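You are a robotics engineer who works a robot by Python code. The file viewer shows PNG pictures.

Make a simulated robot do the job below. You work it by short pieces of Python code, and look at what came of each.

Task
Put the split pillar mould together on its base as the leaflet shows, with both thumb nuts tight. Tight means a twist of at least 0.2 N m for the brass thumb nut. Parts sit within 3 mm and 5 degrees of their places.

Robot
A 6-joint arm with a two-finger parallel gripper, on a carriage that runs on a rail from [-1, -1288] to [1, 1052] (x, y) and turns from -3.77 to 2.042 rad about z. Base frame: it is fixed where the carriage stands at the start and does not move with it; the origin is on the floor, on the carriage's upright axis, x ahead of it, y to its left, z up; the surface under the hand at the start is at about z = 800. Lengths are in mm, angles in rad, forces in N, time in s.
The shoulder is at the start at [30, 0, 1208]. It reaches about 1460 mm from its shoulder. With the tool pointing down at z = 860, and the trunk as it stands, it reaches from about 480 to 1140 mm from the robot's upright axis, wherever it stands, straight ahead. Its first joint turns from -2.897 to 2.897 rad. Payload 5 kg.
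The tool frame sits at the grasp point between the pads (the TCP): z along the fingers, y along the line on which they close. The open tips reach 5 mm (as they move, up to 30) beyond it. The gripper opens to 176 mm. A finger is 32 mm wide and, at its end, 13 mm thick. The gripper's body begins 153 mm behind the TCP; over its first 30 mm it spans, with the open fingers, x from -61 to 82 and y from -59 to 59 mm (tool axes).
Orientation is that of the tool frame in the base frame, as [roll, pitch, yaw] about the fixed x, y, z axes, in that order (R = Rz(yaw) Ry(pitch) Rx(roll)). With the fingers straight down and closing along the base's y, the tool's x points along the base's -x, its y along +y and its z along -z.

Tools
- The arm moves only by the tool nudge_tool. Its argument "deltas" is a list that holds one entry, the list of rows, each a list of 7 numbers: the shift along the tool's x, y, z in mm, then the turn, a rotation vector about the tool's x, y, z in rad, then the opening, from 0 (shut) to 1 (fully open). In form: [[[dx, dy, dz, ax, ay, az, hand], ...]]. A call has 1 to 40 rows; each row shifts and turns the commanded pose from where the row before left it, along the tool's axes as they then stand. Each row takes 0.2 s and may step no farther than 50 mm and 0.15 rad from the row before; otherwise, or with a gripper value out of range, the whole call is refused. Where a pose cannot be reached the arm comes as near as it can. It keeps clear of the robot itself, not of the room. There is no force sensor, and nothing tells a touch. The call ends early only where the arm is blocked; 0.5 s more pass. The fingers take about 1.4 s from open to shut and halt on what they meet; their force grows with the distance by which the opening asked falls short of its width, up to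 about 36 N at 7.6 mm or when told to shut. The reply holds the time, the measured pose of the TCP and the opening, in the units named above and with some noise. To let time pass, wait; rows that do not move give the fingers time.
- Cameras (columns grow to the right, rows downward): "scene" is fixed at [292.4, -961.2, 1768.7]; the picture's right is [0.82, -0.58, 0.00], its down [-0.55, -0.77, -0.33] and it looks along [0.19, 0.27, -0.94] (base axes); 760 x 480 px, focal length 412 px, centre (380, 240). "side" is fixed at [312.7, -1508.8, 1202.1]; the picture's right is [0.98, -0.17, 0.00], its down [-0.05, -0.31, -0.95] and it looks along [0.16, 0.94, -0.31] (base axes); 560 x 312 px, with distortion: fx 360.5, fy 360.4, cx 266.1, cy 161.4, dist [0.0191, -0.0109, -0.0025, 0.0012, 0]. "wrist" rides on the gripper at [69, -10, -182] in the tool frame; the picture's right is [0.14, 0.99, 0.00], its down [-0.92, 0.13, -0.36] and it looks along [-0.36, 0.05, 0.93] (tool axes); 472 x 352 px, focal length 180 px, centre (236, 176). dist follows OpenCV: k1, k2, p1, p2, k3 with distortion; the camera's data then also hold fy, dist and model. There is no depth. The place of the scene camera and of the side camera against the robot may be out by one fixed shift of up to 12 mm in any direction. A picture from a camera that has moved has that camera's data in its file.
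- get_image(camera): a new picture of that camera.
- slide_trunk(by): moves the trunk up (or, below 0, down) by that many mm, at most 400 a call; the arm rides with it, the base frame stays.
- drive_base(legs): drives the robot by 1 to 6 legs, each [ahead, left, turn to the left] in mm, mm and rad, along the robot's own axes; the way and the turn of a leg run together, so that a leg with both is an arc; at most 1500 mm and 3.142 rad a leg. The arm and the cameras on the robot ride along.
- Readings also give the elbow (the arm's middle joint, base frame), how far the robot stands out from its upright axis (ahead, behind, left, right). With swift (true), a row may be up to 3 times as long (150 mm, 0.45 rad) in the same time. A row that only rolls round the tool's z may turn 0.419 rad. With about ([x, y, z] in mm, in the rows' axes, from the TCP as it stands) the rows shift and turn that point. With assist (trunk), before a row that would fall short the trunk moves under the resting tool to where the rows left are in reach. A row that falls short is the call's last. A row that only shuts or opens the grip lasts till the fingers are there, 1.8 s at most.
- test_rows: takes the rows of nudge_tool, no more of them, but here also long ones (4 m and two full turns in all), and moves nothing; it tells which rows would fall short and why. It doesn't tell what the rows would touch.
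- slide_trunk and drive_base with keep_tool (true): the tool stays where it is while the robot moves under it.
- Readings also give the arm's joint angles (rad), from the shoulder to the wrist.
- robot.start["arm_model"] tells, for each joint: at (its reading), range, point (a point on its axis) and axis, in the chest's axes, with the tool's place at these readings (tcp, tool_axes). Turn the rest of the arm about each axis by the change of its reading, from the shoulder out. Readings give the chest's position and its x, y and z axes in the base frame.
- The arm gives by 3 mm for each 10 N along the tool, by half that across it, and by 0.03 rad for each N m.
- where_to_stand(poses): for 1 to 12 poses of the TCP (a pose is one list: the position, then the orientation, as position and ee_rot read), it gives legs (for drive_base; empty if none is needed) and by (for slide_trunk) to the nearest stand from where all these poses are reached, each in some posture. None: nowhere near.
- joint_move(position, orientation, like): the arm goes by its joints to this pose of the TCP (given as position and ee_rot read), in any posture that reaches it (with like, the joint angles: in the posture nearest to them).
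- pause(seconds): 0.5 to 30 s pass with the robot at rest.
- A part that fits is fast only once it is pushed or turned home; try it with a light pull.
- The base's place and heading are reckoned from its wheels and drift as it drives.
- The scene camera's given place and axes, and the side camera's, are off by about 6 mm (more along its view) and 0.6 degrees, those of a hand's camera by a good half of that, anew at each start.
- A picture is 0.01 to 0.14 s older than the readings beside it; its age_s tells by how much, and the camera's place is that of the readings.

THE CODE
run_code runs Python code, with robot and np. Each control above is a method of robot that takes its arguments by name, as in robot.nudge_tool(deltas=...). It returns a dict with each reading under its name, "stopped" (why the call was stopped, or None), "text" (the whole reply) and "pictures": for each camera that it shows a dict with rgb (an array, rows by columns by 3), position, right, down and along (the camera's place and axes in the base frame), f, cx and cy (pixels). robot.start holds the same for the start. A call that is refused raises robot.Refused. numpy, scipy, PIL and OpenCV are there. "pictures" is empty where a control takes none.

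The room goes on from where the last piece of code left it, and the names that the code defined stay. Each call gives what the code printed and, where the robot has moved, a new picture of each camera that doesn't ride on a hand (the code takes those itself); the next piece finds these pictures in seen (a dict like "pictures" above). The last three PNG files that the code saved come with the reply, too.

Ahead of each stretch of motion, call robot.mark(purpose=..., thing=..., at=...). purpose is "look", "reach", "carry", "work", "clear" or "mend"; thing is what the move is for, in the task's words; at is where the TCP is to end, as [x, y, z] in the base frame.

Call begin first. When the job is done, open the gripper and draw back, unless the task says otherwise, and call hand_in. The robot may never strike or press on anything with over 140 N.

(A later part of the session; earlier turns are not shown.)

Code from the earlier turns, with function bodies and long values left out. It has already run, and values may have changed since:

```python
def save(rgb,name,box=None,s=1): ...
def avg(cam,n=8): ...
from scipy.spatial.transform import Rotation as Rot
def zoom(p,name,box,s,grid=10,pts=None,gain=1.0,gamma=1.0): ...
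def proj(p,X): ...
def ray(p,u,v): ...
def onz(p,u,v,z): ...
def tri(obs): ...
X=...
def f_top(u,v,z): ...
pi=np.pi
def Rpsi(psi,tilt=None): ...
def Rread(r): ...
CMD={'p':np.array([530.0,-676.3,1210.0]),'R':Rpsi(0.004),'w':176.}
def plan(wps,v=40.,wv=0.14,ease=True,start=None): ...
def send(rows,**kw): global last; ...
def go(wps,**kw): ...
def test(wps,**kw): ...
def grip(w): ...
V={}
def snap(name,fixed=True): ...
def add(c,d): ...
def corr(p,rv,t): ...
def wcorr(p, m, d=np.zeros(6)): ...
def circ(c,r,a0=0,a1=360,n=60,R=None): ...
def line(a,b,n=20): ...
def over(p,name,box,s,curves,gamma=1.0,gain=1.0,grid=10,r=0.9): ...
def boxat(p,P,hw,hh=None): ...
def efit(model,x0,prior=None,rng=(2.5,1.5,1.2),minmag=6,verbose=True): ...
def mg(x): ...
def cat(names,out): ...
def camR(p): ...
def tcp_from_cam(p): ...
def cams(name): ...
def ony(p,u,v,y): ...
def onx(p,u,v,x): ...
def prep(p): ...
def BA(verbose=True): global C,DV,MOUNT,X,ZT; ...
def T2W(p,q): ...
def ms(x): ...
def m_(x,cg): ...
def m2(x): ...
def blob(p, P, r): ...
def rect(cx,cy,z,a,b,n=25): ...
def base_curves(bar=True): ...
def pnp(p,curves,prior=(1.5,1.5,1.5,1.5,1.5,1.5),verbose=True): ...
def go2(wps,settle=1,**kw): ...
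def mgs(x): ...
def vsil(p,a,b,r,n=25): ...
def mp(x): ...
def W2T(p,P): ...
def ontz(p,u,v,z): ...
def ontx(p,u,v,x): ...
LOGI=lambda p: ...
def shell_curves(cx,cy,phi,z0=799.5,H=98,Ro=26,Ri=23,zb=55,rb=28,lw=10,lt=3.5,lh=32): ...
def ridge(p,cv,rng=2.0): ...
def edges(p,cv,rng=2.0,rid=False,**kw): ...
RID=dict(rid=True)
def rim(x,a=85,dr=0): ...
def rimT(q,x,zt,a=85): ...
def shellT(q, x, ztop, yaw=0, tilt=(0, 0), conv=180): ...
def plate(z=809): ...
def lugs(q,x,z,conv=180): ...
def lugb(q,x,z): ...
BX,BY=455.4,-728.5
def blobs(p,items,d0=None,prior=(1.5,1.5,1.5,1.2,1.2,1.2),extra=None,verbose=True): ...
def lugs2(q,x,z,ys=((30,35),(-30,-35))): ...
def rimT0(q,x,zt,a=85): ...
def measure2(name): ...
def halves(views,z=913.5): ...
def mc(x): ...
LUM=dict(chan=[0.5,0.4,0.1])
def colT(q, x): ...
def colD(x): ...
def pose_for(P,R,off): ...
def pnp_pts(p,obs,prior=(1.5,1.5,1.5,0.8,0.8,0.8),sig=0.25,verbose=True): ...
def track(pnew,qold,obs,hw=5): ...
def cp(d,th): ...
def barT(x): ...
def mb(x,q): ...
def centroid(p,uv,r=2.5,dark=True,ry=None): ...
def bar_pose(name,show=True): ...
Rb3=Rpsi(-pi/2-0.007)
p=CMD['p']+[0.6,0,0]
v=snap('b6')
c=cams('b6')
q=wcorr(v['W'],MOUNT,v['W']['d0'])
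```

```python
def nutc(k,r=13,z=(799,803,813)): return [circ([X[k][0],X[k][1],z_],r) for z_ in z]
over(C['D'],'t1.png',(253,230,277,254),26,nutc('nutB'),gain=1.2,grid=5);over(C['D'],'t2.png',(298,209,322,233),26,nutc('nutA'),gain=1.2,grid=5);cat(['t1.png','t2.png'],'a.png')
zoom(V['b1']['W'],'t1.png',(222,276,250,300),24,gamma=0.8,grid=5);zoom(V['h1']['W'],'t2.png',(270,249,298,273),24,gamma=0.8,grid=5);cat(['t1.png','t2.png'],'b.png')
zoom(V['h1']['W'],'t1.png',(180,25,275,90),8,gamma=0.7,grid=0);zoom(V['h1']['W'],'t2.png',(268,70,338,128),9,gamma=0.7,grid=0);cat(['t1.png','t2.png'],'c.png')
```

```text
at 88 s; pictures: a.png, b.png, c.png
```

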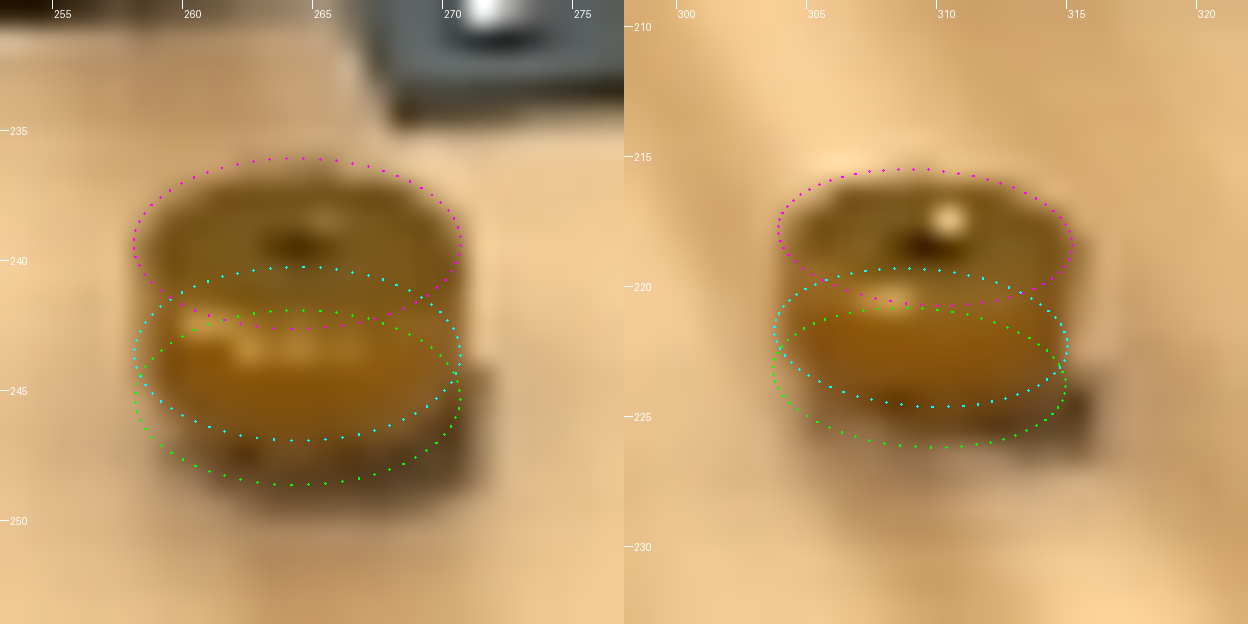

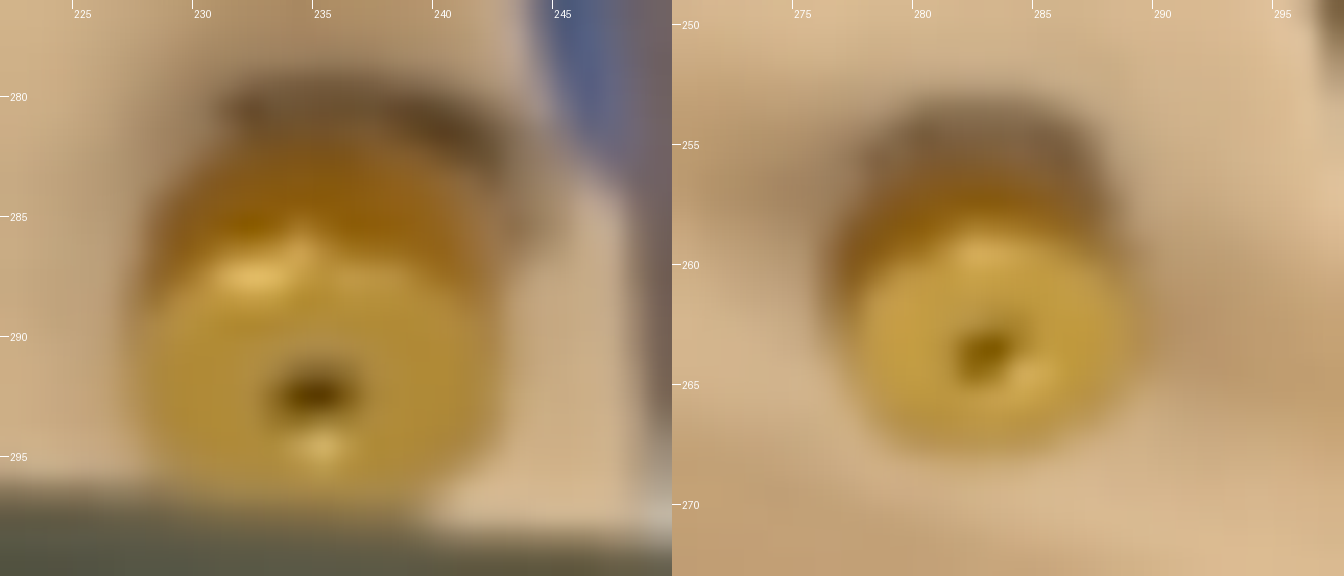

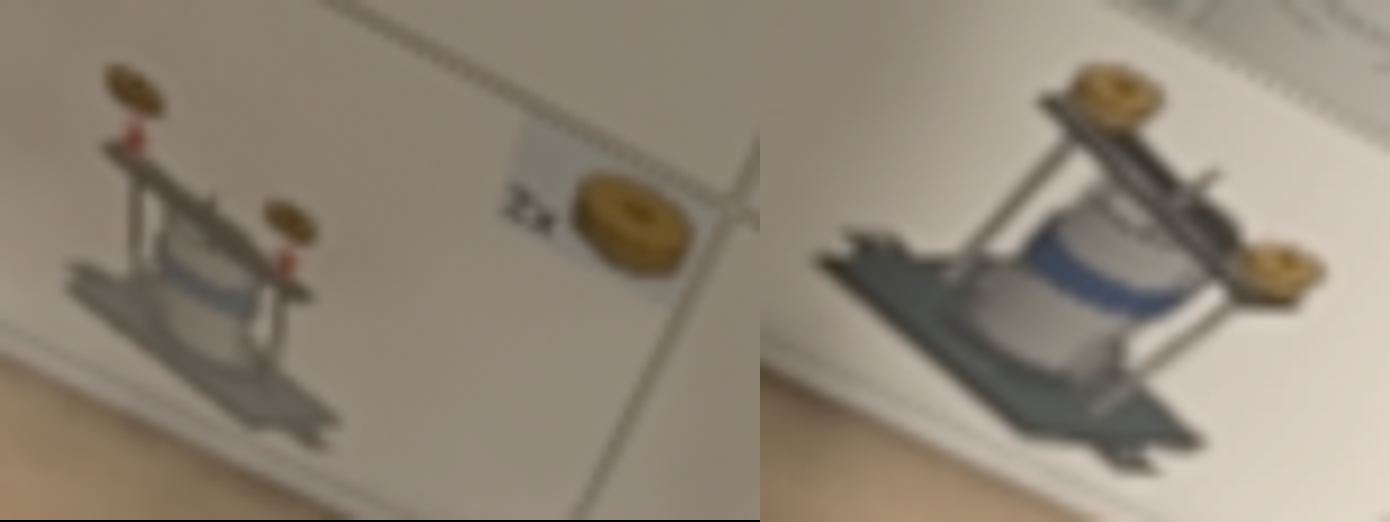

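```python
Rn=Rpsi(0.35)
Gn=np.array([546.8,-786.3,835.0])
wps=[([520,-755,990],Rpsi(-0.65),42),([543,-782,930],Rpsi(0.1),42),(Gn+[0,0,35],Rn,40,28),(Gn,Rn,40,14)]
test(wps)
robot.mark(purpose='reach',thing='first brass thumb nut',at=list(Gn))
r=go2(wps,v=36)
v=snap('n1');prep(v['W']);c=cams('n1')
q=wcorr(v['W'],MOUNT,v['W']['d0'])
YE=dict(chan=[0.5,0.5,-1])
def nut_in_tool(q,zt,x0=(0,0)):
    a=efit(lambda x:[(q,T2W(q,circ([x[0],x[1],zt],x[2],n=24)))],[*x0,3],prior=[3,3,0.7],rng=(2,1.2,1))
    b=efit(lambda x:[(q,T2W(q,circ([x[0],x[1],zt+0.7],x[2],120,240,24)),YE),(q,T2W(q,circ([x[0],x[1],zt+9.3],x[2],-50,50,24)),YE)],[*a[:2],13],prior=[3,3,0.7],rng=(2,1.2,1))
    return a,b
zt=q['tcp'][2]-813
a,b=nut_in_tool(q,zt,W2T(q,X['nutA'])[0][:2]);print(zt,q['tcp'])
over(q,'a.png',(205,135,272,200),15,[T2W(q,circ([a[0],a[1],zt],a[2],n=20)),T2W(q,circ([b[0],b[1],zt+0.7],b[2])),T2W(q,circ([b[0],b[1],zt+9.3],b[2]))],gamma=0.8)
zoom(c['D'],'b.png',(285,190,335,240),16,gain=1.2)
```

```text
every row is in reach
t 91.9 stopped None pos [548.0, -788.2, 834.1] cmd [ 546.8 -786.3  835. ] err [ 1.2 -1.9 -0.9] rot err mrad [ 4.06 -0.65 -3.4 ] w 39.5 q7 -1.162
fit [1.09 0.99 3.  ] [(24, -0.0, 0.12)]
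fit [-0.05  1.05 12.44] [(24, -0.0, 0.16), (24, 0.0, 0.14)]
21.50956891094677 [ 548.36 -788.59  834.51]
at 92 s; pictures: scene, side, a.png, b.png
```

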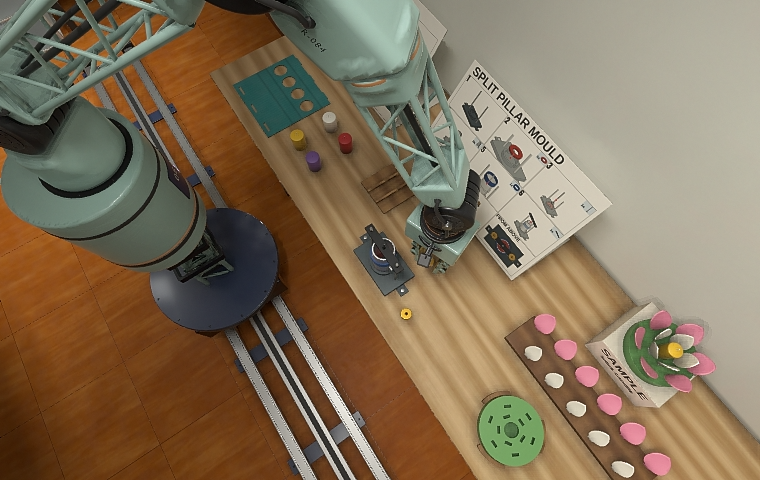

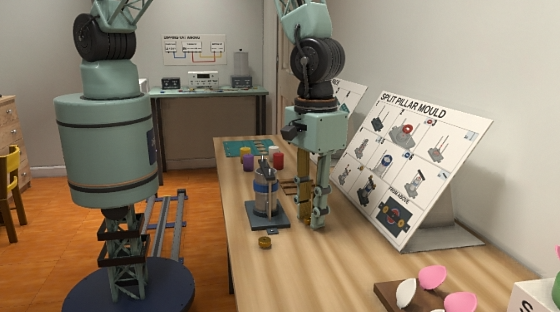

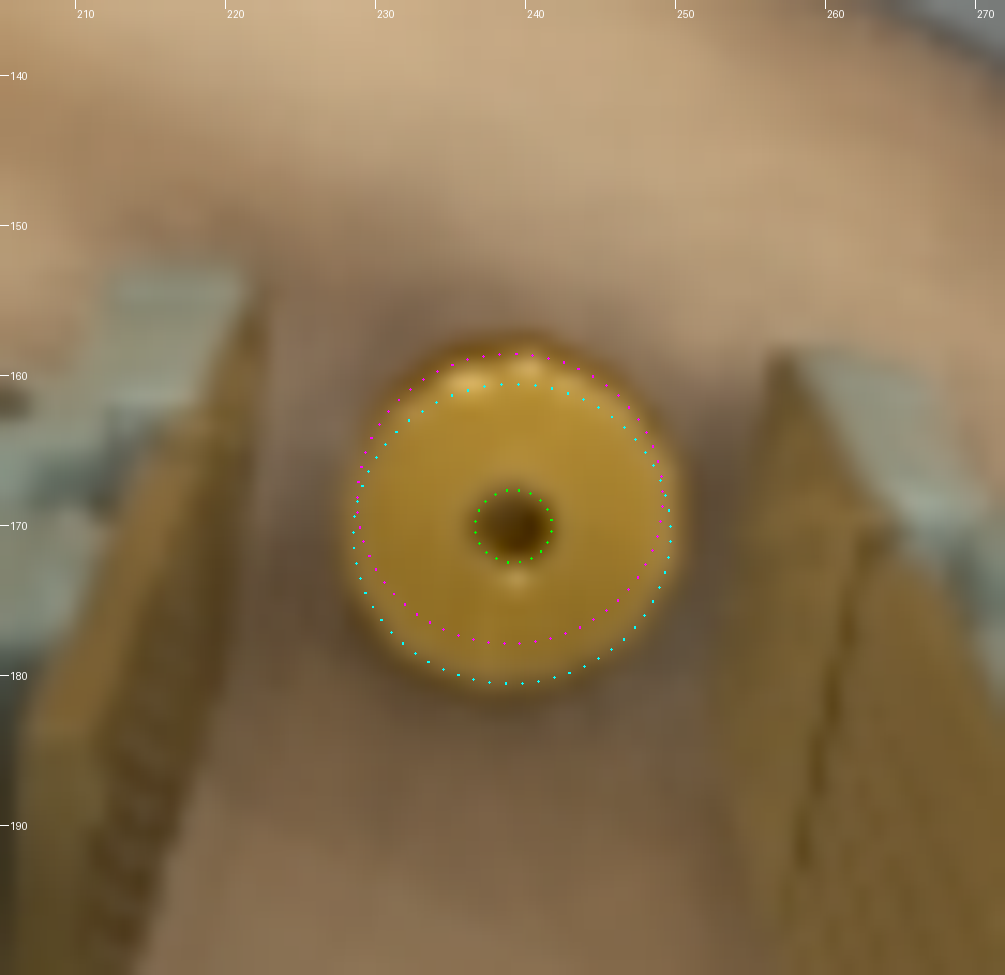

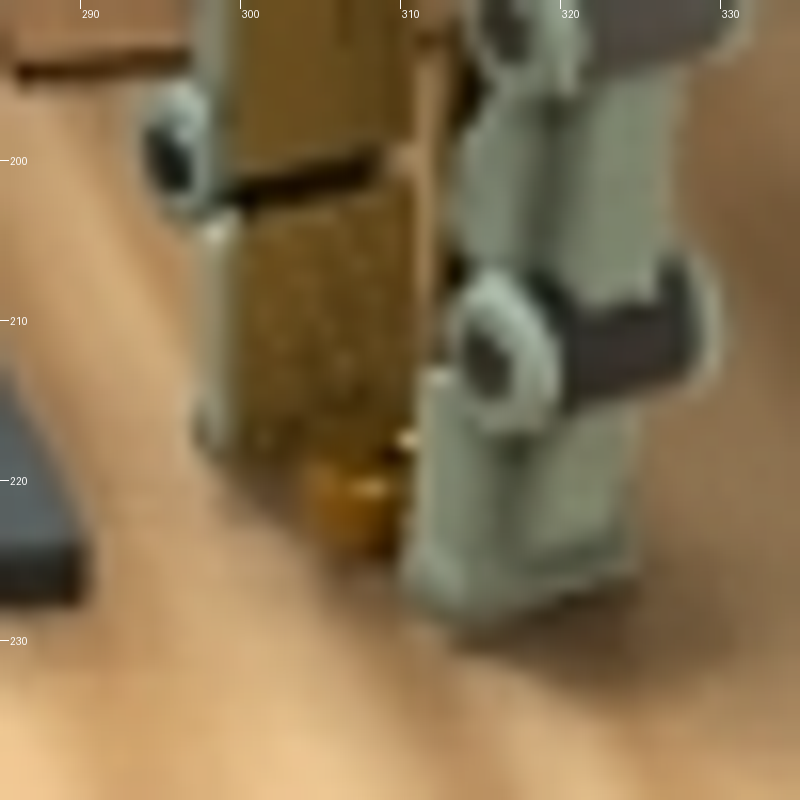

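```python
p=CMD['p']+CMD['R']@[0.2,1.1,0.3]
go([(p,Rn,31)])
grip(19)
PSI0=2.05
Rs=Rpsi(PSI0)
RP=X['rodPt'].copy();RM=X['rodMt'].copy()
wps=[(p+[0,0,40],Rn,19,25),([535,-765,960],Rpsi(0.9),19),([490,-712,997],Rpsi(1.6),19),([RP[0]-0.6,RP[1]+0.8,995],Rs,19),([RP[0]-0.6,RP[1]+0.8,980],Rs,19,8)]
test(wps)
robot.mark(purpose='carry',thing='first brass thumb nut',at=[RP[0],RP[1],980])
r=go2(wps,v=36)
print([l for l in r['text'].split('\n') if 'allow' in l])
v=snap('n2');prep(v['W']);c=cams('n2')
q=wcorr(v['W'],MOUNT,v['W']['d0'])
a,b=nut_in_tool(q,21.2)
over(q,'a.png',(170,90,310,240),8,[circ(X[k],3,n=12) for k in ['screwP','screwM','rodMt','rodPt','pinTip','nutB']]+plate(808.5)+rect(BX,BY,921.7,10,64),gamma=0.7)
over(c['D'],'b.png',(240,130,290,185),18,[circ(RP,3,n=12),T2W(q,circ([0,0,31],13)),T2W(q,circ([0,0,35],6))],gain=1.3)
```

```text
t 92.6 stopped None pos [546.7, -787.4, 833.4] cmd [ 546.23 -785.34  834.7 ] err [ 0.47 -2.06 -1.3 ] rot err mrad [ 2.18 -1.34 -3.41] w 30.5 q7 -1.161
t 93.3 stopped None pos [546.7, -787.4, 833.3] cmd [ 546.23 -785.34  834.7 ] err [ 0.47 -2.06 -1.4 ] rot err mrad [ 2.18 -1.34 -3.41] w 26.2 q7 -1.161
every row is in reach
t 97.2 stopped None pos [456.6, -678.9, 978.4] cmd [ 454.92 -677.91  980.  ] err [ 1.68 -0.99 -1.6 ] rot err mrad [ 0.59  3.22 -7.4 ] w 26.2 q7 -2.838
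["joints allow a turn about the tool's z of: [5.76, -0.175]"]
fit [-0.22  0.17  2.28] [(24, -0.03, 0.37)]
fit [ 5.16 -1.92  9.18] [0, (24, -0.01, 0.14)]
at 97 s; pictures: scene, side, a.png, b.png
```

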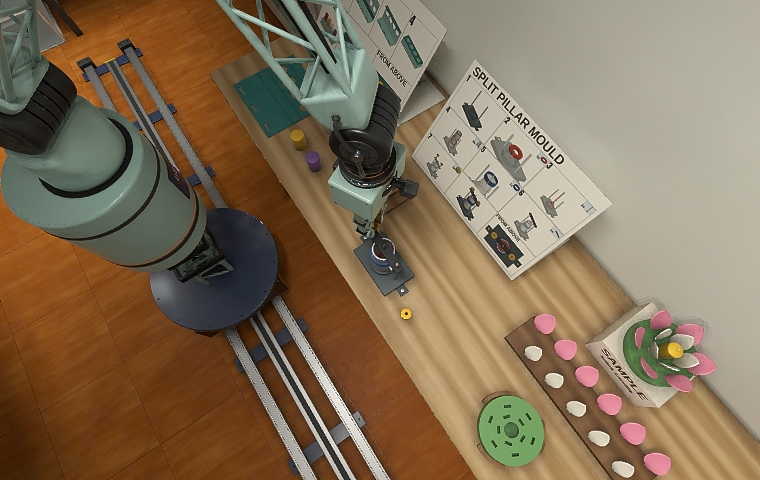

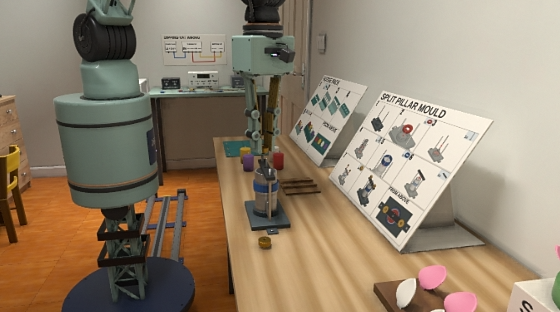

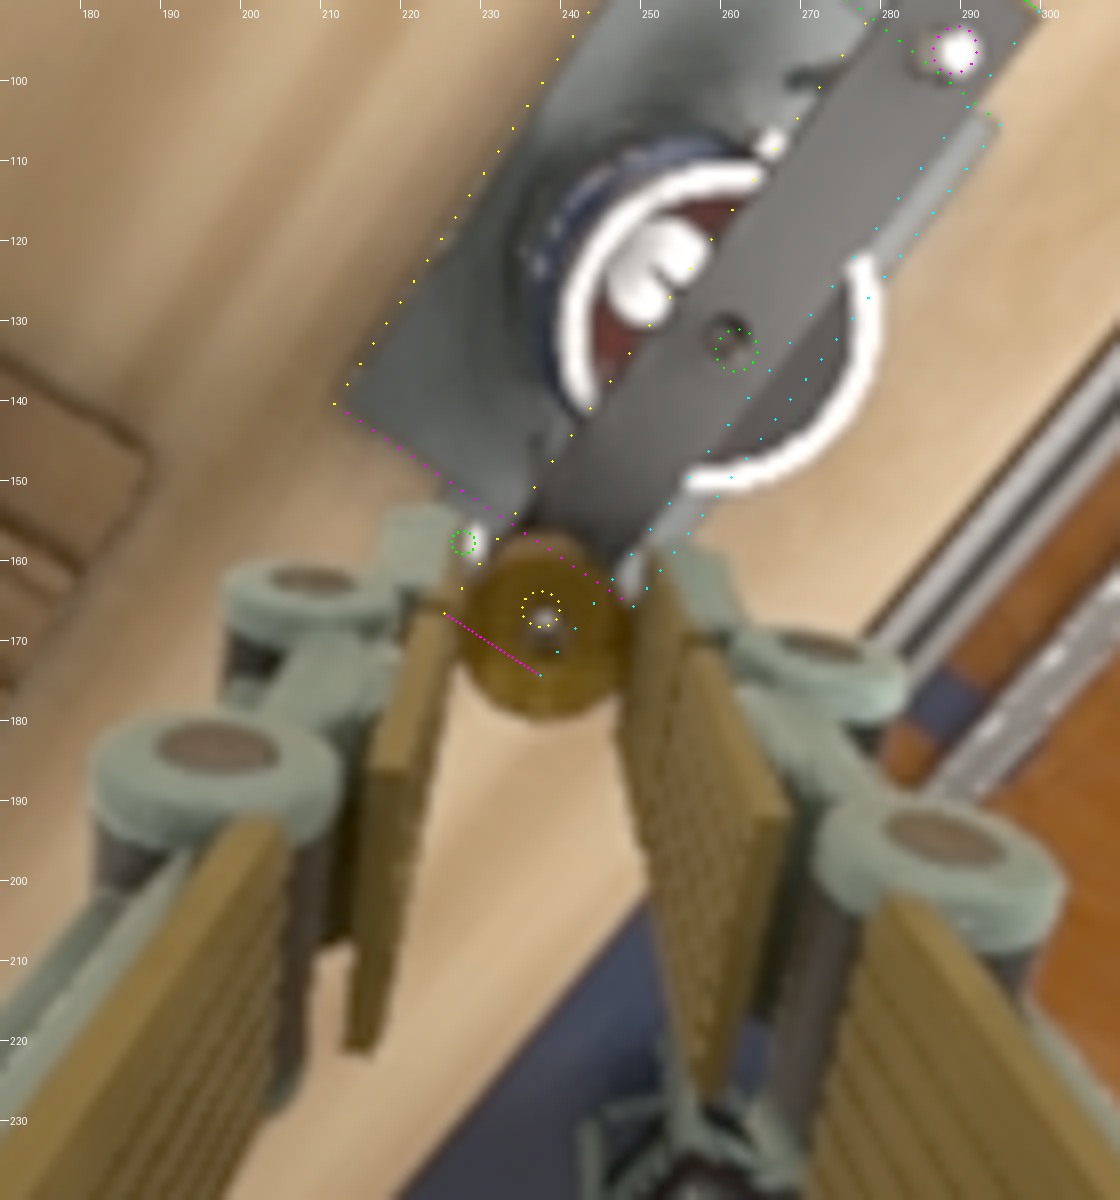

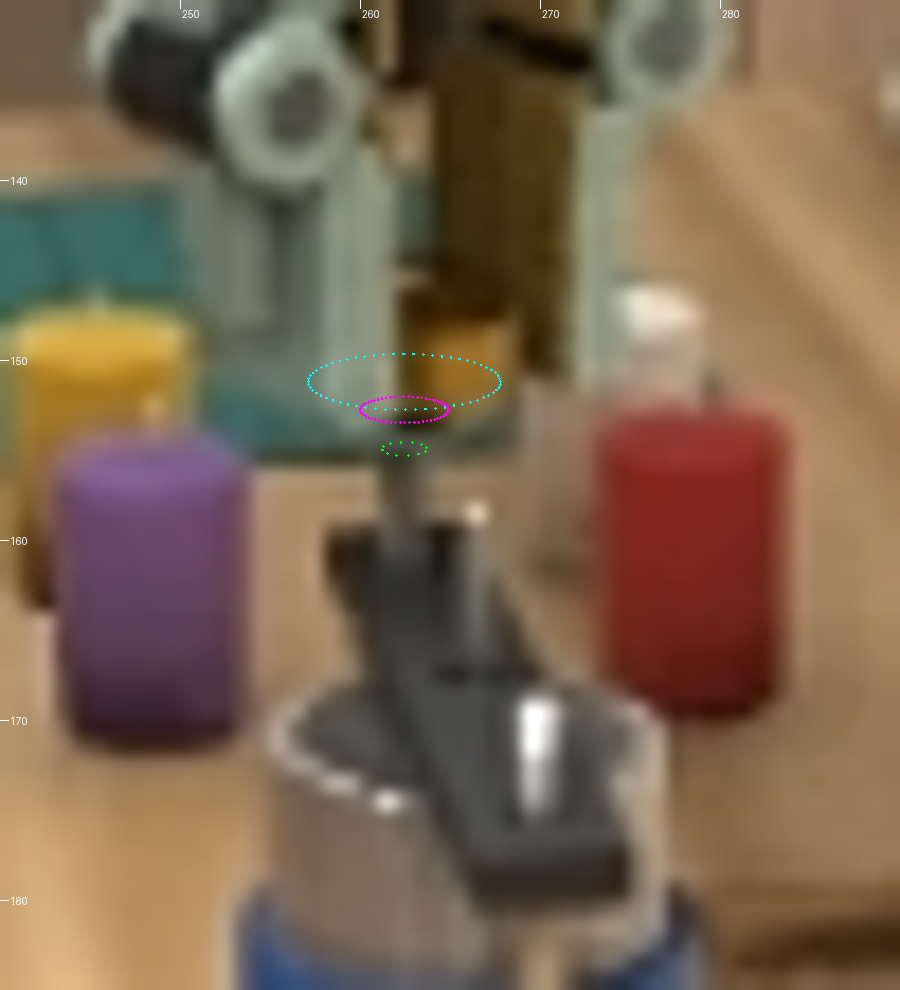

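```python
def view_pose(name,extra=(),verbose=True):
    p=V[name]['W'];prep(p)
    def model(d):
        q=wcorr(p,MOUNT,d)
        return [(q,)+tuple(e) for e in extra]
    d=efit(model,p['d0'],prior=(0.6,0.6,0.7,0.6,0.6,0.35),rng=(2,1.2,1),verbose=verbose);q=wcorr(p,MOUNT,d)
    if verbose: print('tcp',q['tcp'],'cmd',p['cp'],'rot',Rot.from_matrix(q['R']@p['cR'].T).as_rotvec()*1000)
    return q
EP=[(circ(RM,2.6,n=14),),(line([BX+44.7,BY+64,808.5],[BX+44.7,BY-40,808.5],12),),(line([BX+42,BY+69.5,808.5],[BX+18,BY+69.5,808.5],6),)]
q=view_pose('n2',EP)
tb=efit(lambda x:[(q,circ([x[0],x[1],913.5],24.45,-55,55,20),RID),(q,circ([x[0],x[1],913.5],24.45,125,235,20),RID)],[454.5,-728.3])
nb=efit(lambda x:[(q,T2W(q,circ([x[0],x[1],21.7],13-x[2],125,235,24)),LUM),(q,T2W(q,circ([x[0],x[1],30.5],13-x[2],-30,30,16)),YE)],[0,0,0.2],prior=[2,2,0.2])
print('nut axis at its underside',T2W(q,[nb[0],nb[1],35]),'rod',RP)
print('glint',onz(q,238,167.3,937.7))
over(q,'a.png',(215,145,262,192),20,[circ(RP,2.6,n=16),T2W(q,circ([nb[0],nb[1],21.7],13)),T2W(q,circ([nb[0],nb[1],21.2],3,n=16)),T2W(q,circ([nb[0],nb[1],30.5],13))],gamma=0.6)
over(q,'b.png',(195,60,320,180),8,[e[0] for e in EP]+[circ([*tb,913.5],24.45)],gamma=0.8)
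```

```text
fit [-0.28 -1.6  -1.37  1.89  0.64 -0.31] [(14, -0.08, 0.12), (7, 0.27, 0.27), (6, 0.16, 0.07)]
tcp [ 456.39 -679.33  978.37] cmd [ 454.92 -677.91  980.  ] rot [ 0.32  4.32 -6.52]
fit [ 454.55 -728.3 ] [(20, -0.05, 0.1), (20, -0.07, 0.11)]
fit [ 1.16 -0.15 -0.19] [(24, -0.01, 0.13), (13, 0.06, 0.38)]
nut axis at its underside [[ 456.9  -680.28  943.36]] rod [ 455.52 -678.71  937.76]
glint [ 455.12 -677.66  937.7 ]
at 97 s; pictures: a.png, b.png
```

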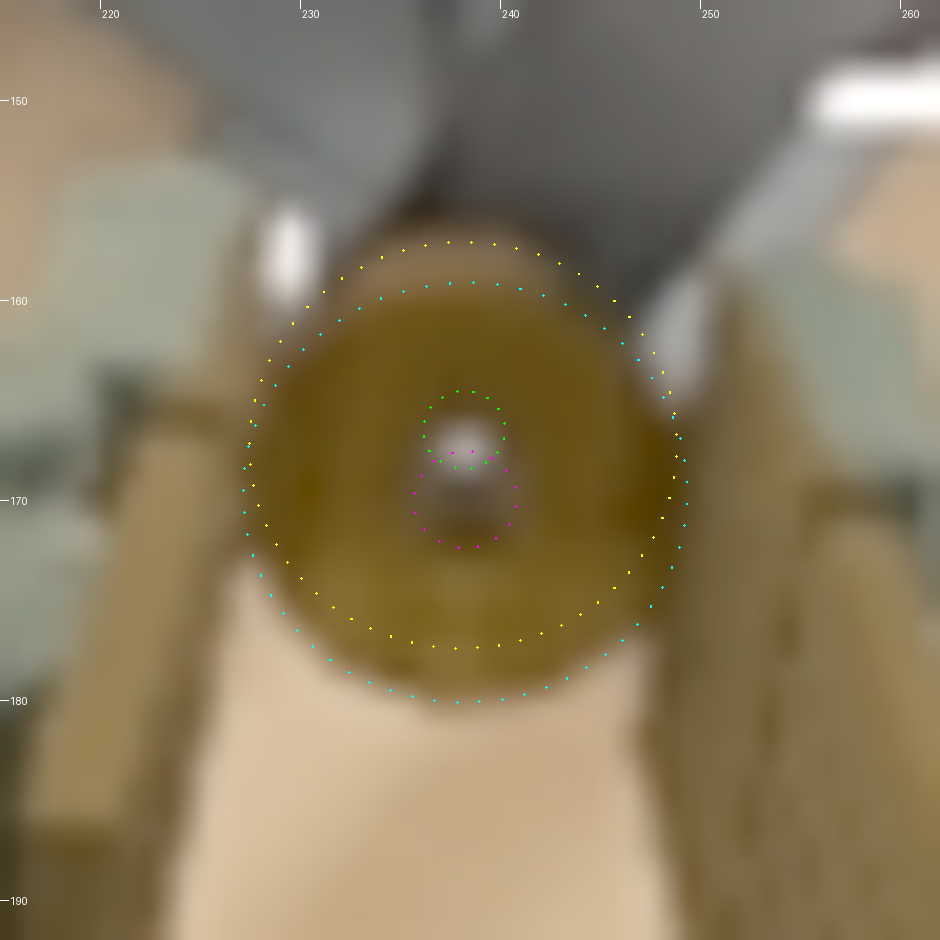

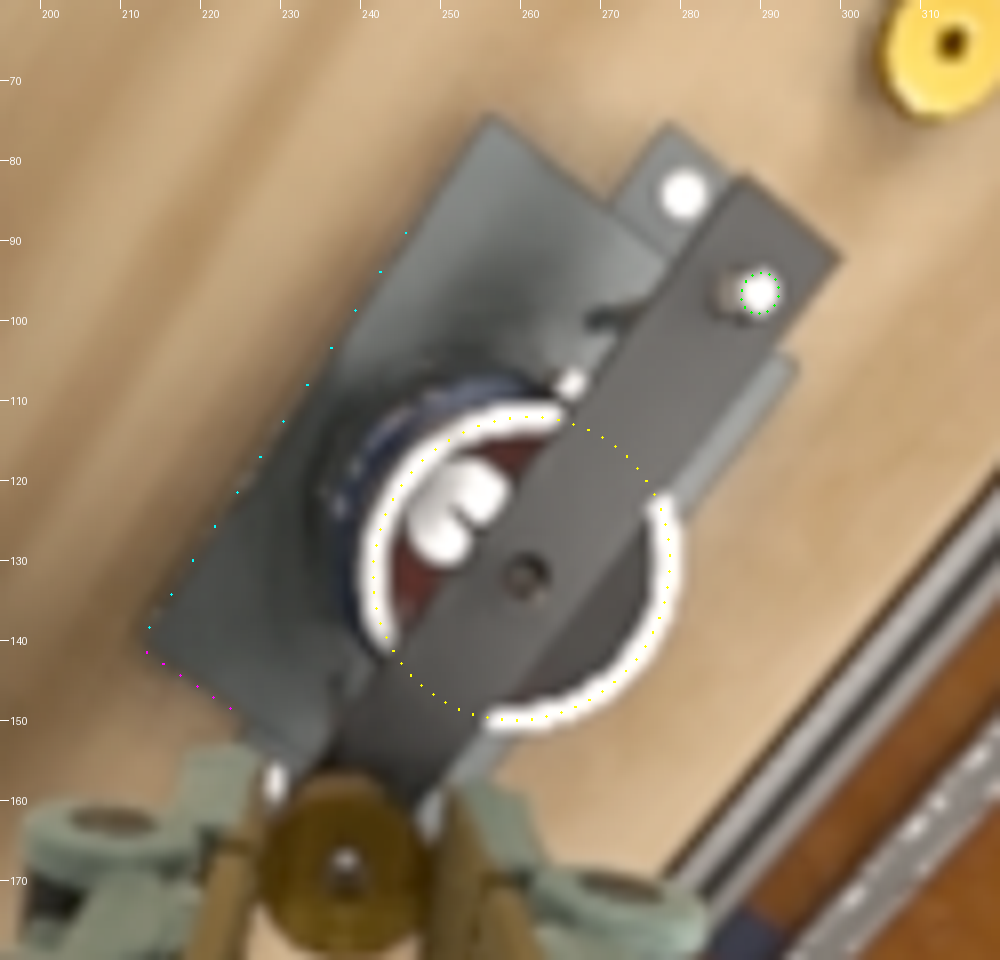

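```python
p=CMD['p']+[-1.3,1.4,0]
robot.mark(purpose='carry',thing='first brass thumb nut',at=[RP[0],RP[1],971])
r=go2([([p[0],p[1],976.5],Rs,19,2.5),([p[0],p[1],970.0],Rs,19,2.5)],ease=False)
v=snap('n3');c=cams('n3')
q=view_pose('n3',EP+[(circ(X['screwM']-[0,0,0.7],4.6,n=10),)])
nb=efit(lambda x:[(q,T2W(q,circ([x[0],x[1],21.2],13-x[2],125,235,24)),LUM),(q,T2W(q,circ([x[0],x[1],30],13-x[2],-30,30,16)),YE)],[1,0,0.],prior=[2,2,0.2])
print('nut axis at its underside',T2W(q,[nb[0],nb[1],34.5]),'rod',RP)
over(q,'a.png',(215,145,262,192),20,[circ(RP,2.6,n=16),T2W(q,circ([nb[0],nb[1],21.2],13))],gamma=0.6)
over(c['D'],'b.png',(240,130,290,185),18,[circ(RP,3,n=12)],gain=1.4)
```

```text
t 98.7 stopped None pos [454.3, -678.1, 969.4] cmd [ 453.62 -676.51  970.  ] err [ 0.68 -1.59 -0.6 ] rot err mrad [ 0.59  3.22 -7.4 ] w 26.2 q7 -2.836
fit [-0.63 -0.04 -1.34  0.94 -0.01 -1.49] [(14, -0.01, 0.11), (8, 0.06, 0.11), (6, 0.09, 0.29), (10, -0.19, 0.3)]
tcp [ 455.29 -678.13  968.43] cmd [ 453.62 -676.51  970.  ] rot [ 0.8   3.39 -6.38]
fit [ 1.33 -0.23 -0.12] [(24, -0.01, 0.13), (9, 0.21, 0.42)]
nut axis at its underside [[ 455.99 -679.18  933.93]] rod [ 455.52 -678.71  937.76]
at 99 s; pictures: scene, side, a.png, b.png
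```

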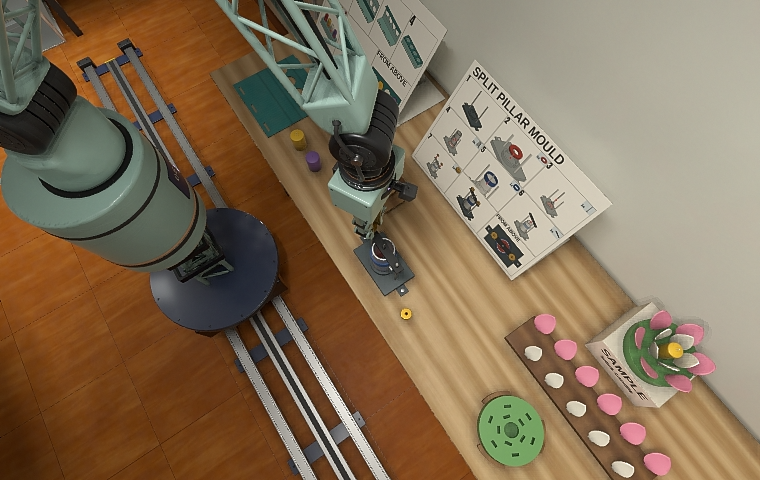

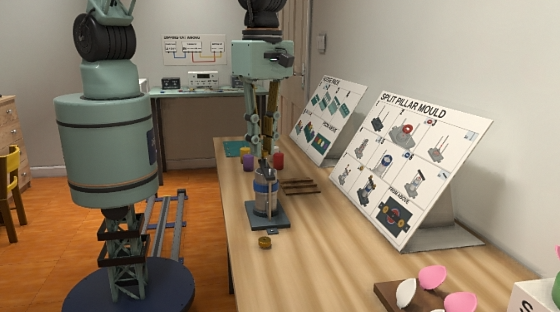

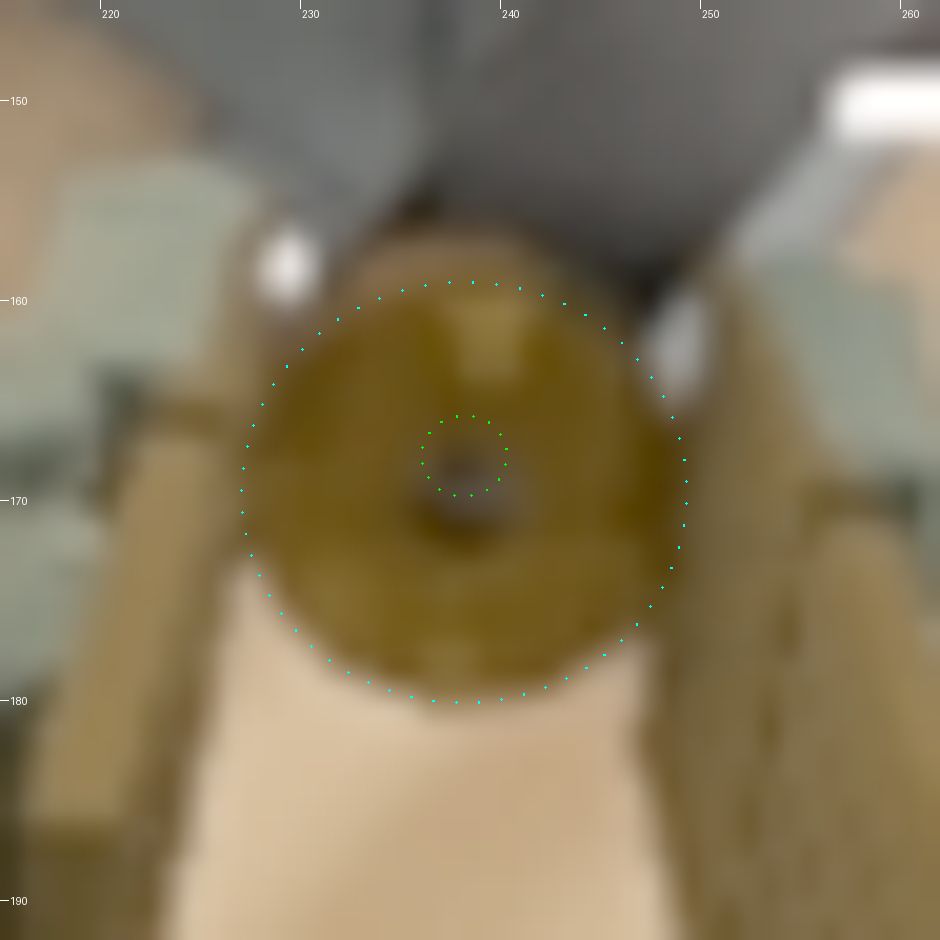

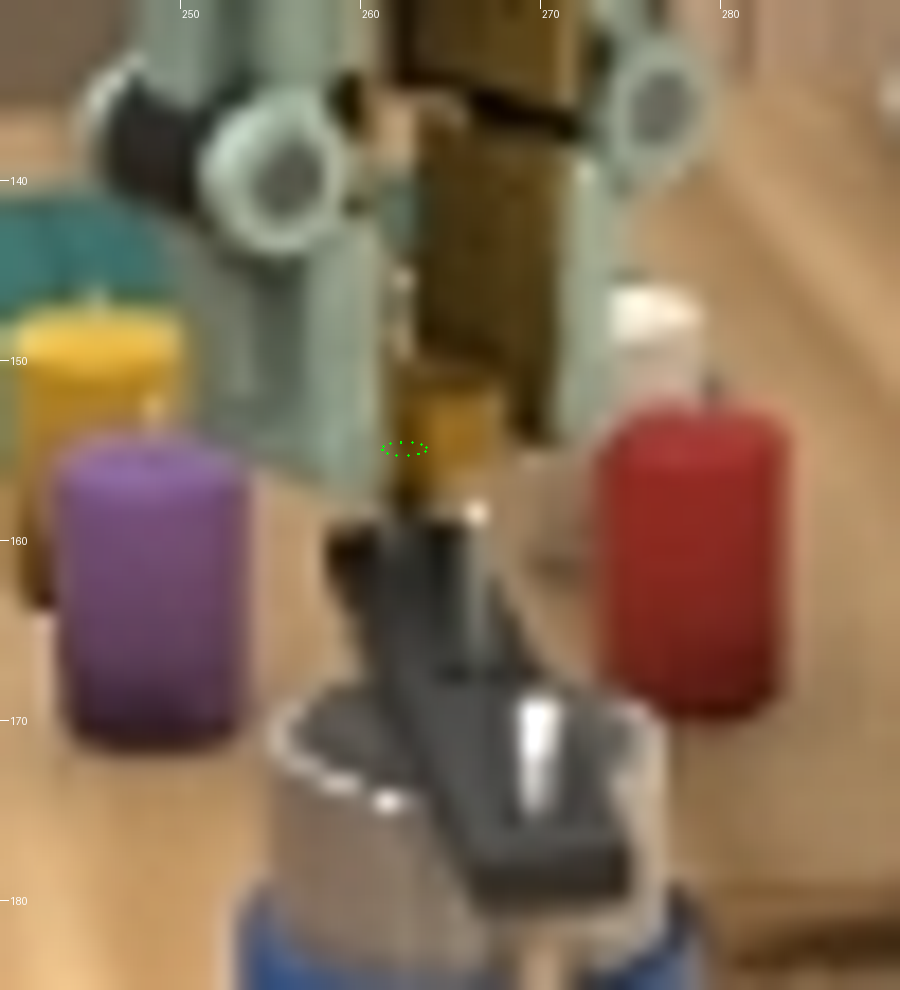

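```python
p=CMD['p']+[-0.2,0.2,-5]
r=go2([(p,Rs,19,2.5)],ease=False)
v=snap('n4');c=cams('n4')
EP2=EP+[(circ(X['screwM']-[0,0,0.7],4.6,n=10),)]
q=view_pose('n4',EP2)
nb=efit(lambda x:[(q,T2W(q,circ([x[0],x[1],21.2],13-x[2],125,235,24)),LUM),(q,T2W(q,circ([x[0],x[1],30],13-x[2],-30,30,16)),YE)],[1,0,0.],prior=[2,2,0.2])
print('nut axis at its underside',T2W(q,[nb[0],nb[1],34.5]),'rod',RP)
```

```text
t 99.6 stopped None pos [454.6, -676.6, 964.8] cmd [ 453.42 -676.31  965.  ] err [ 1.18 -0.29 -0.2 ] rot err mrad [ 1.45  5.91 -7.4 ] w 26.2 q7 -2.834
fit [ 0.5  -0.01 -0.6   1.34  0.05 -0.04] [(14, -0.14, 0.24), (8, 0.14, 0.18), (6, 0.3, 0.18), (10, 0.01, 0.11)]
tcp [ 455.73 -677.49  964.19] cmd [ 453.42 -676.31  965.  ] rot [ 0.36  5.86 -7.19]
fit [ 1.16 -0.27  0.04] [(24, 0.0, 0.1), (15, 0.32, 0.49)]
nut axis at its underside [[ 456.3  -678.38  929.69]] rod [ 455.52 -678.71  937.76]
at 100 s; pictures: scene, side
```

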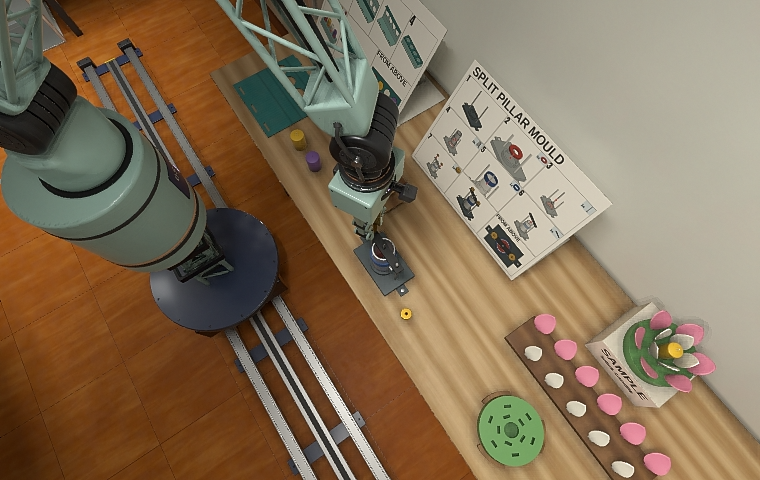

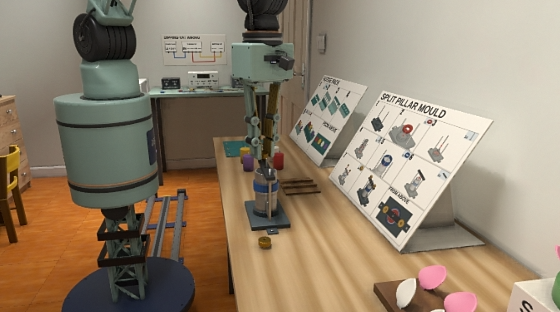

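```python
p=CMD['p']+[-0.3,0,-3.5]
r=go2([(p,Rs,19,2)],ease=False)
v=snap('n5');c=cams('n5')
q=view_pose('n5',EP2)
nb=efit(lambda x:[(q,T2W(q,circ([x[0],x[1],21.2],13-x[2],125,235,24)),LUM),(q,T2W(q,circ([x[0],x[1],30],13-x[2],-30,30,16)),YE)],[1,0,0.],prior=[2,2,0.2])
print('nut axis at its underside',T2W(q,[nb[0],nb[1],34.5]),'rod',RP)
over(c['D'],'b.png',(240,130,290,185),18,[circ(RP,3,n=12)],gain=1.4)
```

```text
t 100.4 stopped None pos [453.4, -678.0, 962.7] cmd [ 453.12 -676.31  961.5 ] err [ 0.28 -1.69  1.2 ] rot err mrad [ 1.51  1.44 -8.41] w 25.9 q7 -2.841
fit [-2.04 -1.15 -0.65  2.14  0.07 -0.34] [(14, 0.02, 0.22), (8, 0.05, 0.16), (6, 0.18, 0.2), (10, -0.0, 0.16)]
tcp [ 455.07 -677.71  962.74] cmd [ 453.12 -676.31  961.5 ] rot [ 0.21  2.54 -7.95]
fit [ 1.34 -0.14 -0.  ] [(24, -0.0, 0.13), (15, 0.21, 0.61)]
nut axis at its underside [[ 455.71 -678.83  928.23]] rod [ 455.52 -678.71  937.76]
at 100 s; pictures: scene, side, b.png
```

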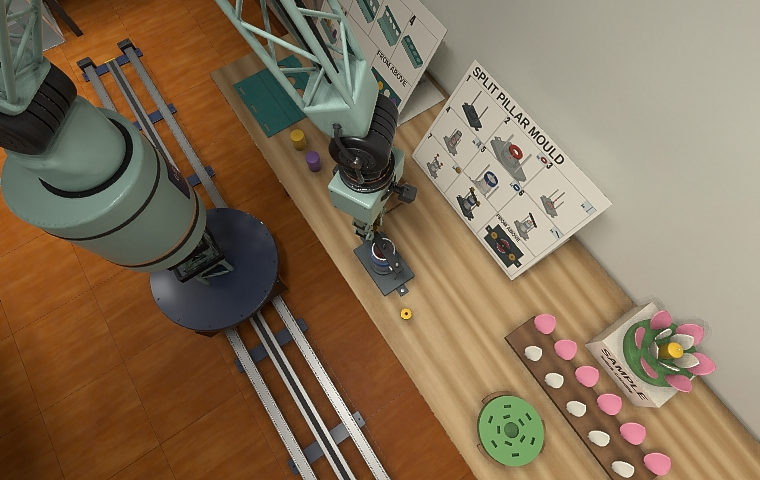

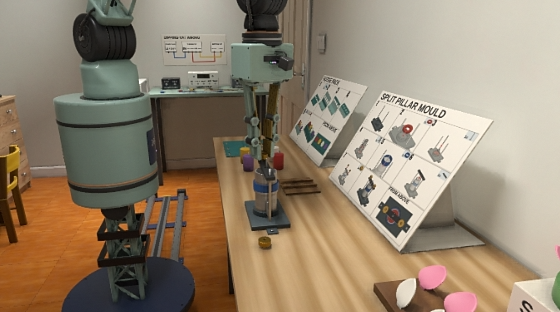

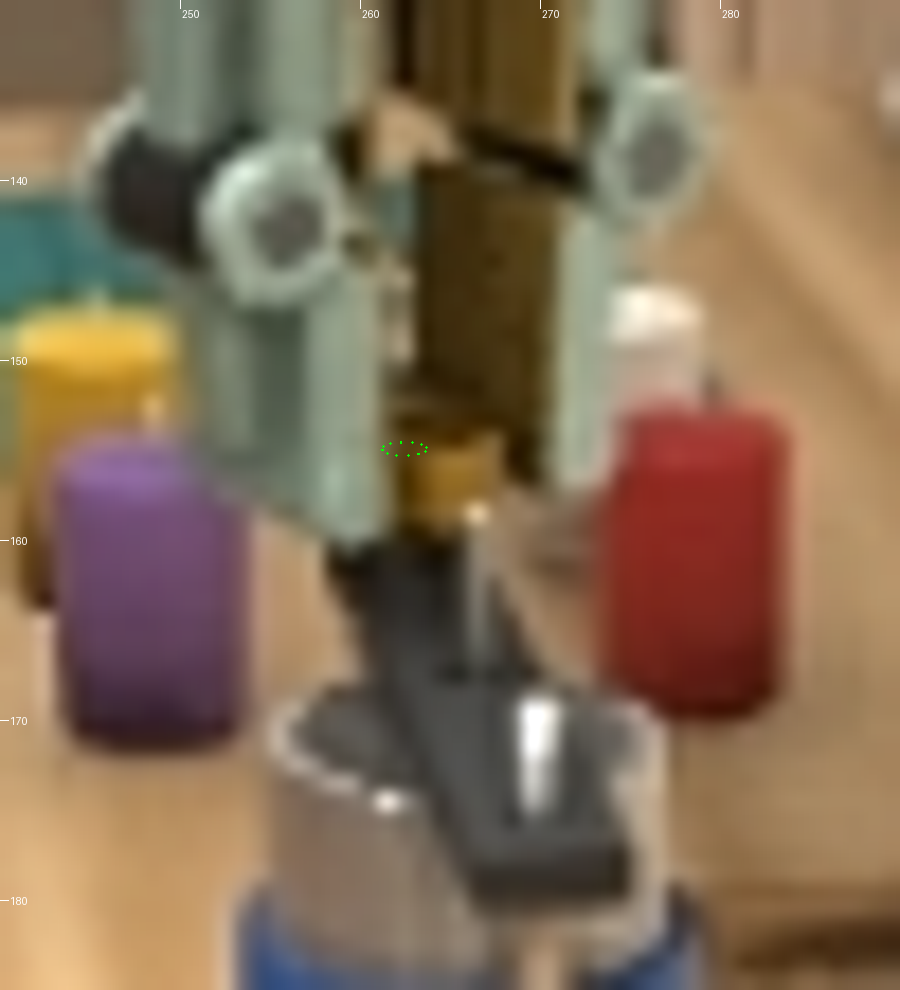

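```python
def send_about(rows,ab):
    global last
    ab=np.array(ab,float)
    r=robot.nudge_tool(deltas=[rows],about=[float(a) for a in ab])
    for q_ in rows:
        P=CMD['p']+CMD['R']@ab+CMD['R']@np.array(q_[:3]);CMD['R']=CMD['R']@Rot.from_rotvec(q_[3:6]).as_matrix();CMD['p']=P-CMD['R']@ab;CMD['w']=q_[6]*176
    dr=Rot.from_matrix(Rread(r)@CMD['R'].T).as_rotvec()
    print('t',r['clock'],'stopped',r['stopped'],'pos',r['position'],'cmd',CMD['p'],'err',np.array(r['position'])-CMD['p'],'rot err mrad',dr*1000,'w',r['width'],'q7',r['joint angles'][-1])
    last=r;return r
def roll_rows(a,w,step=0.4):
    n=int(np.ceil(abs(a)/step))+1;wg=np.ones(n);wg[0]=wg[-1]=0.5;wg=wg/wg.sum()*a
    return [[0,0,0,0,0,float(x),w/176] for x in wg]
robot.mark(purpose='work',thing='first brass thumb nut',at=[RP[0],RP[1],961])
rows=roll_rows(5.68,19,0.3)+[[0,0,0,0,0,0,19/176]]
try:
    r=send_about(rows,[1.25,-0.1,0])
except robot.Refused as e:
    print('refused',e)
v=snap('n6');c=cams('n6');prep(v['W']);q=wcorr(v['W'],MOUNT,v['W']['d0']);print(q['tcp'])
zoom(q,'a.png',(195,90,320,200),8,gamma=0.7)
over(c['D'],'b.png',(240,130,290,185),18,[circ(RP,3,n=12)],gain=1.4)
```

```text
t 104.7 stopped None pos [453.5, -676.8, 960.5] cmd [ 452.63 -676.88  961.5 ] err [ 0.87  0.08 -1.  ] rot err mrad [ 4.94 -2.63 -2.59] w 24.8 q7 2.815
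[ 453.5  -677.75  960.7 ]
at 105 s; pictures: scene, side, a.png, b.png
```

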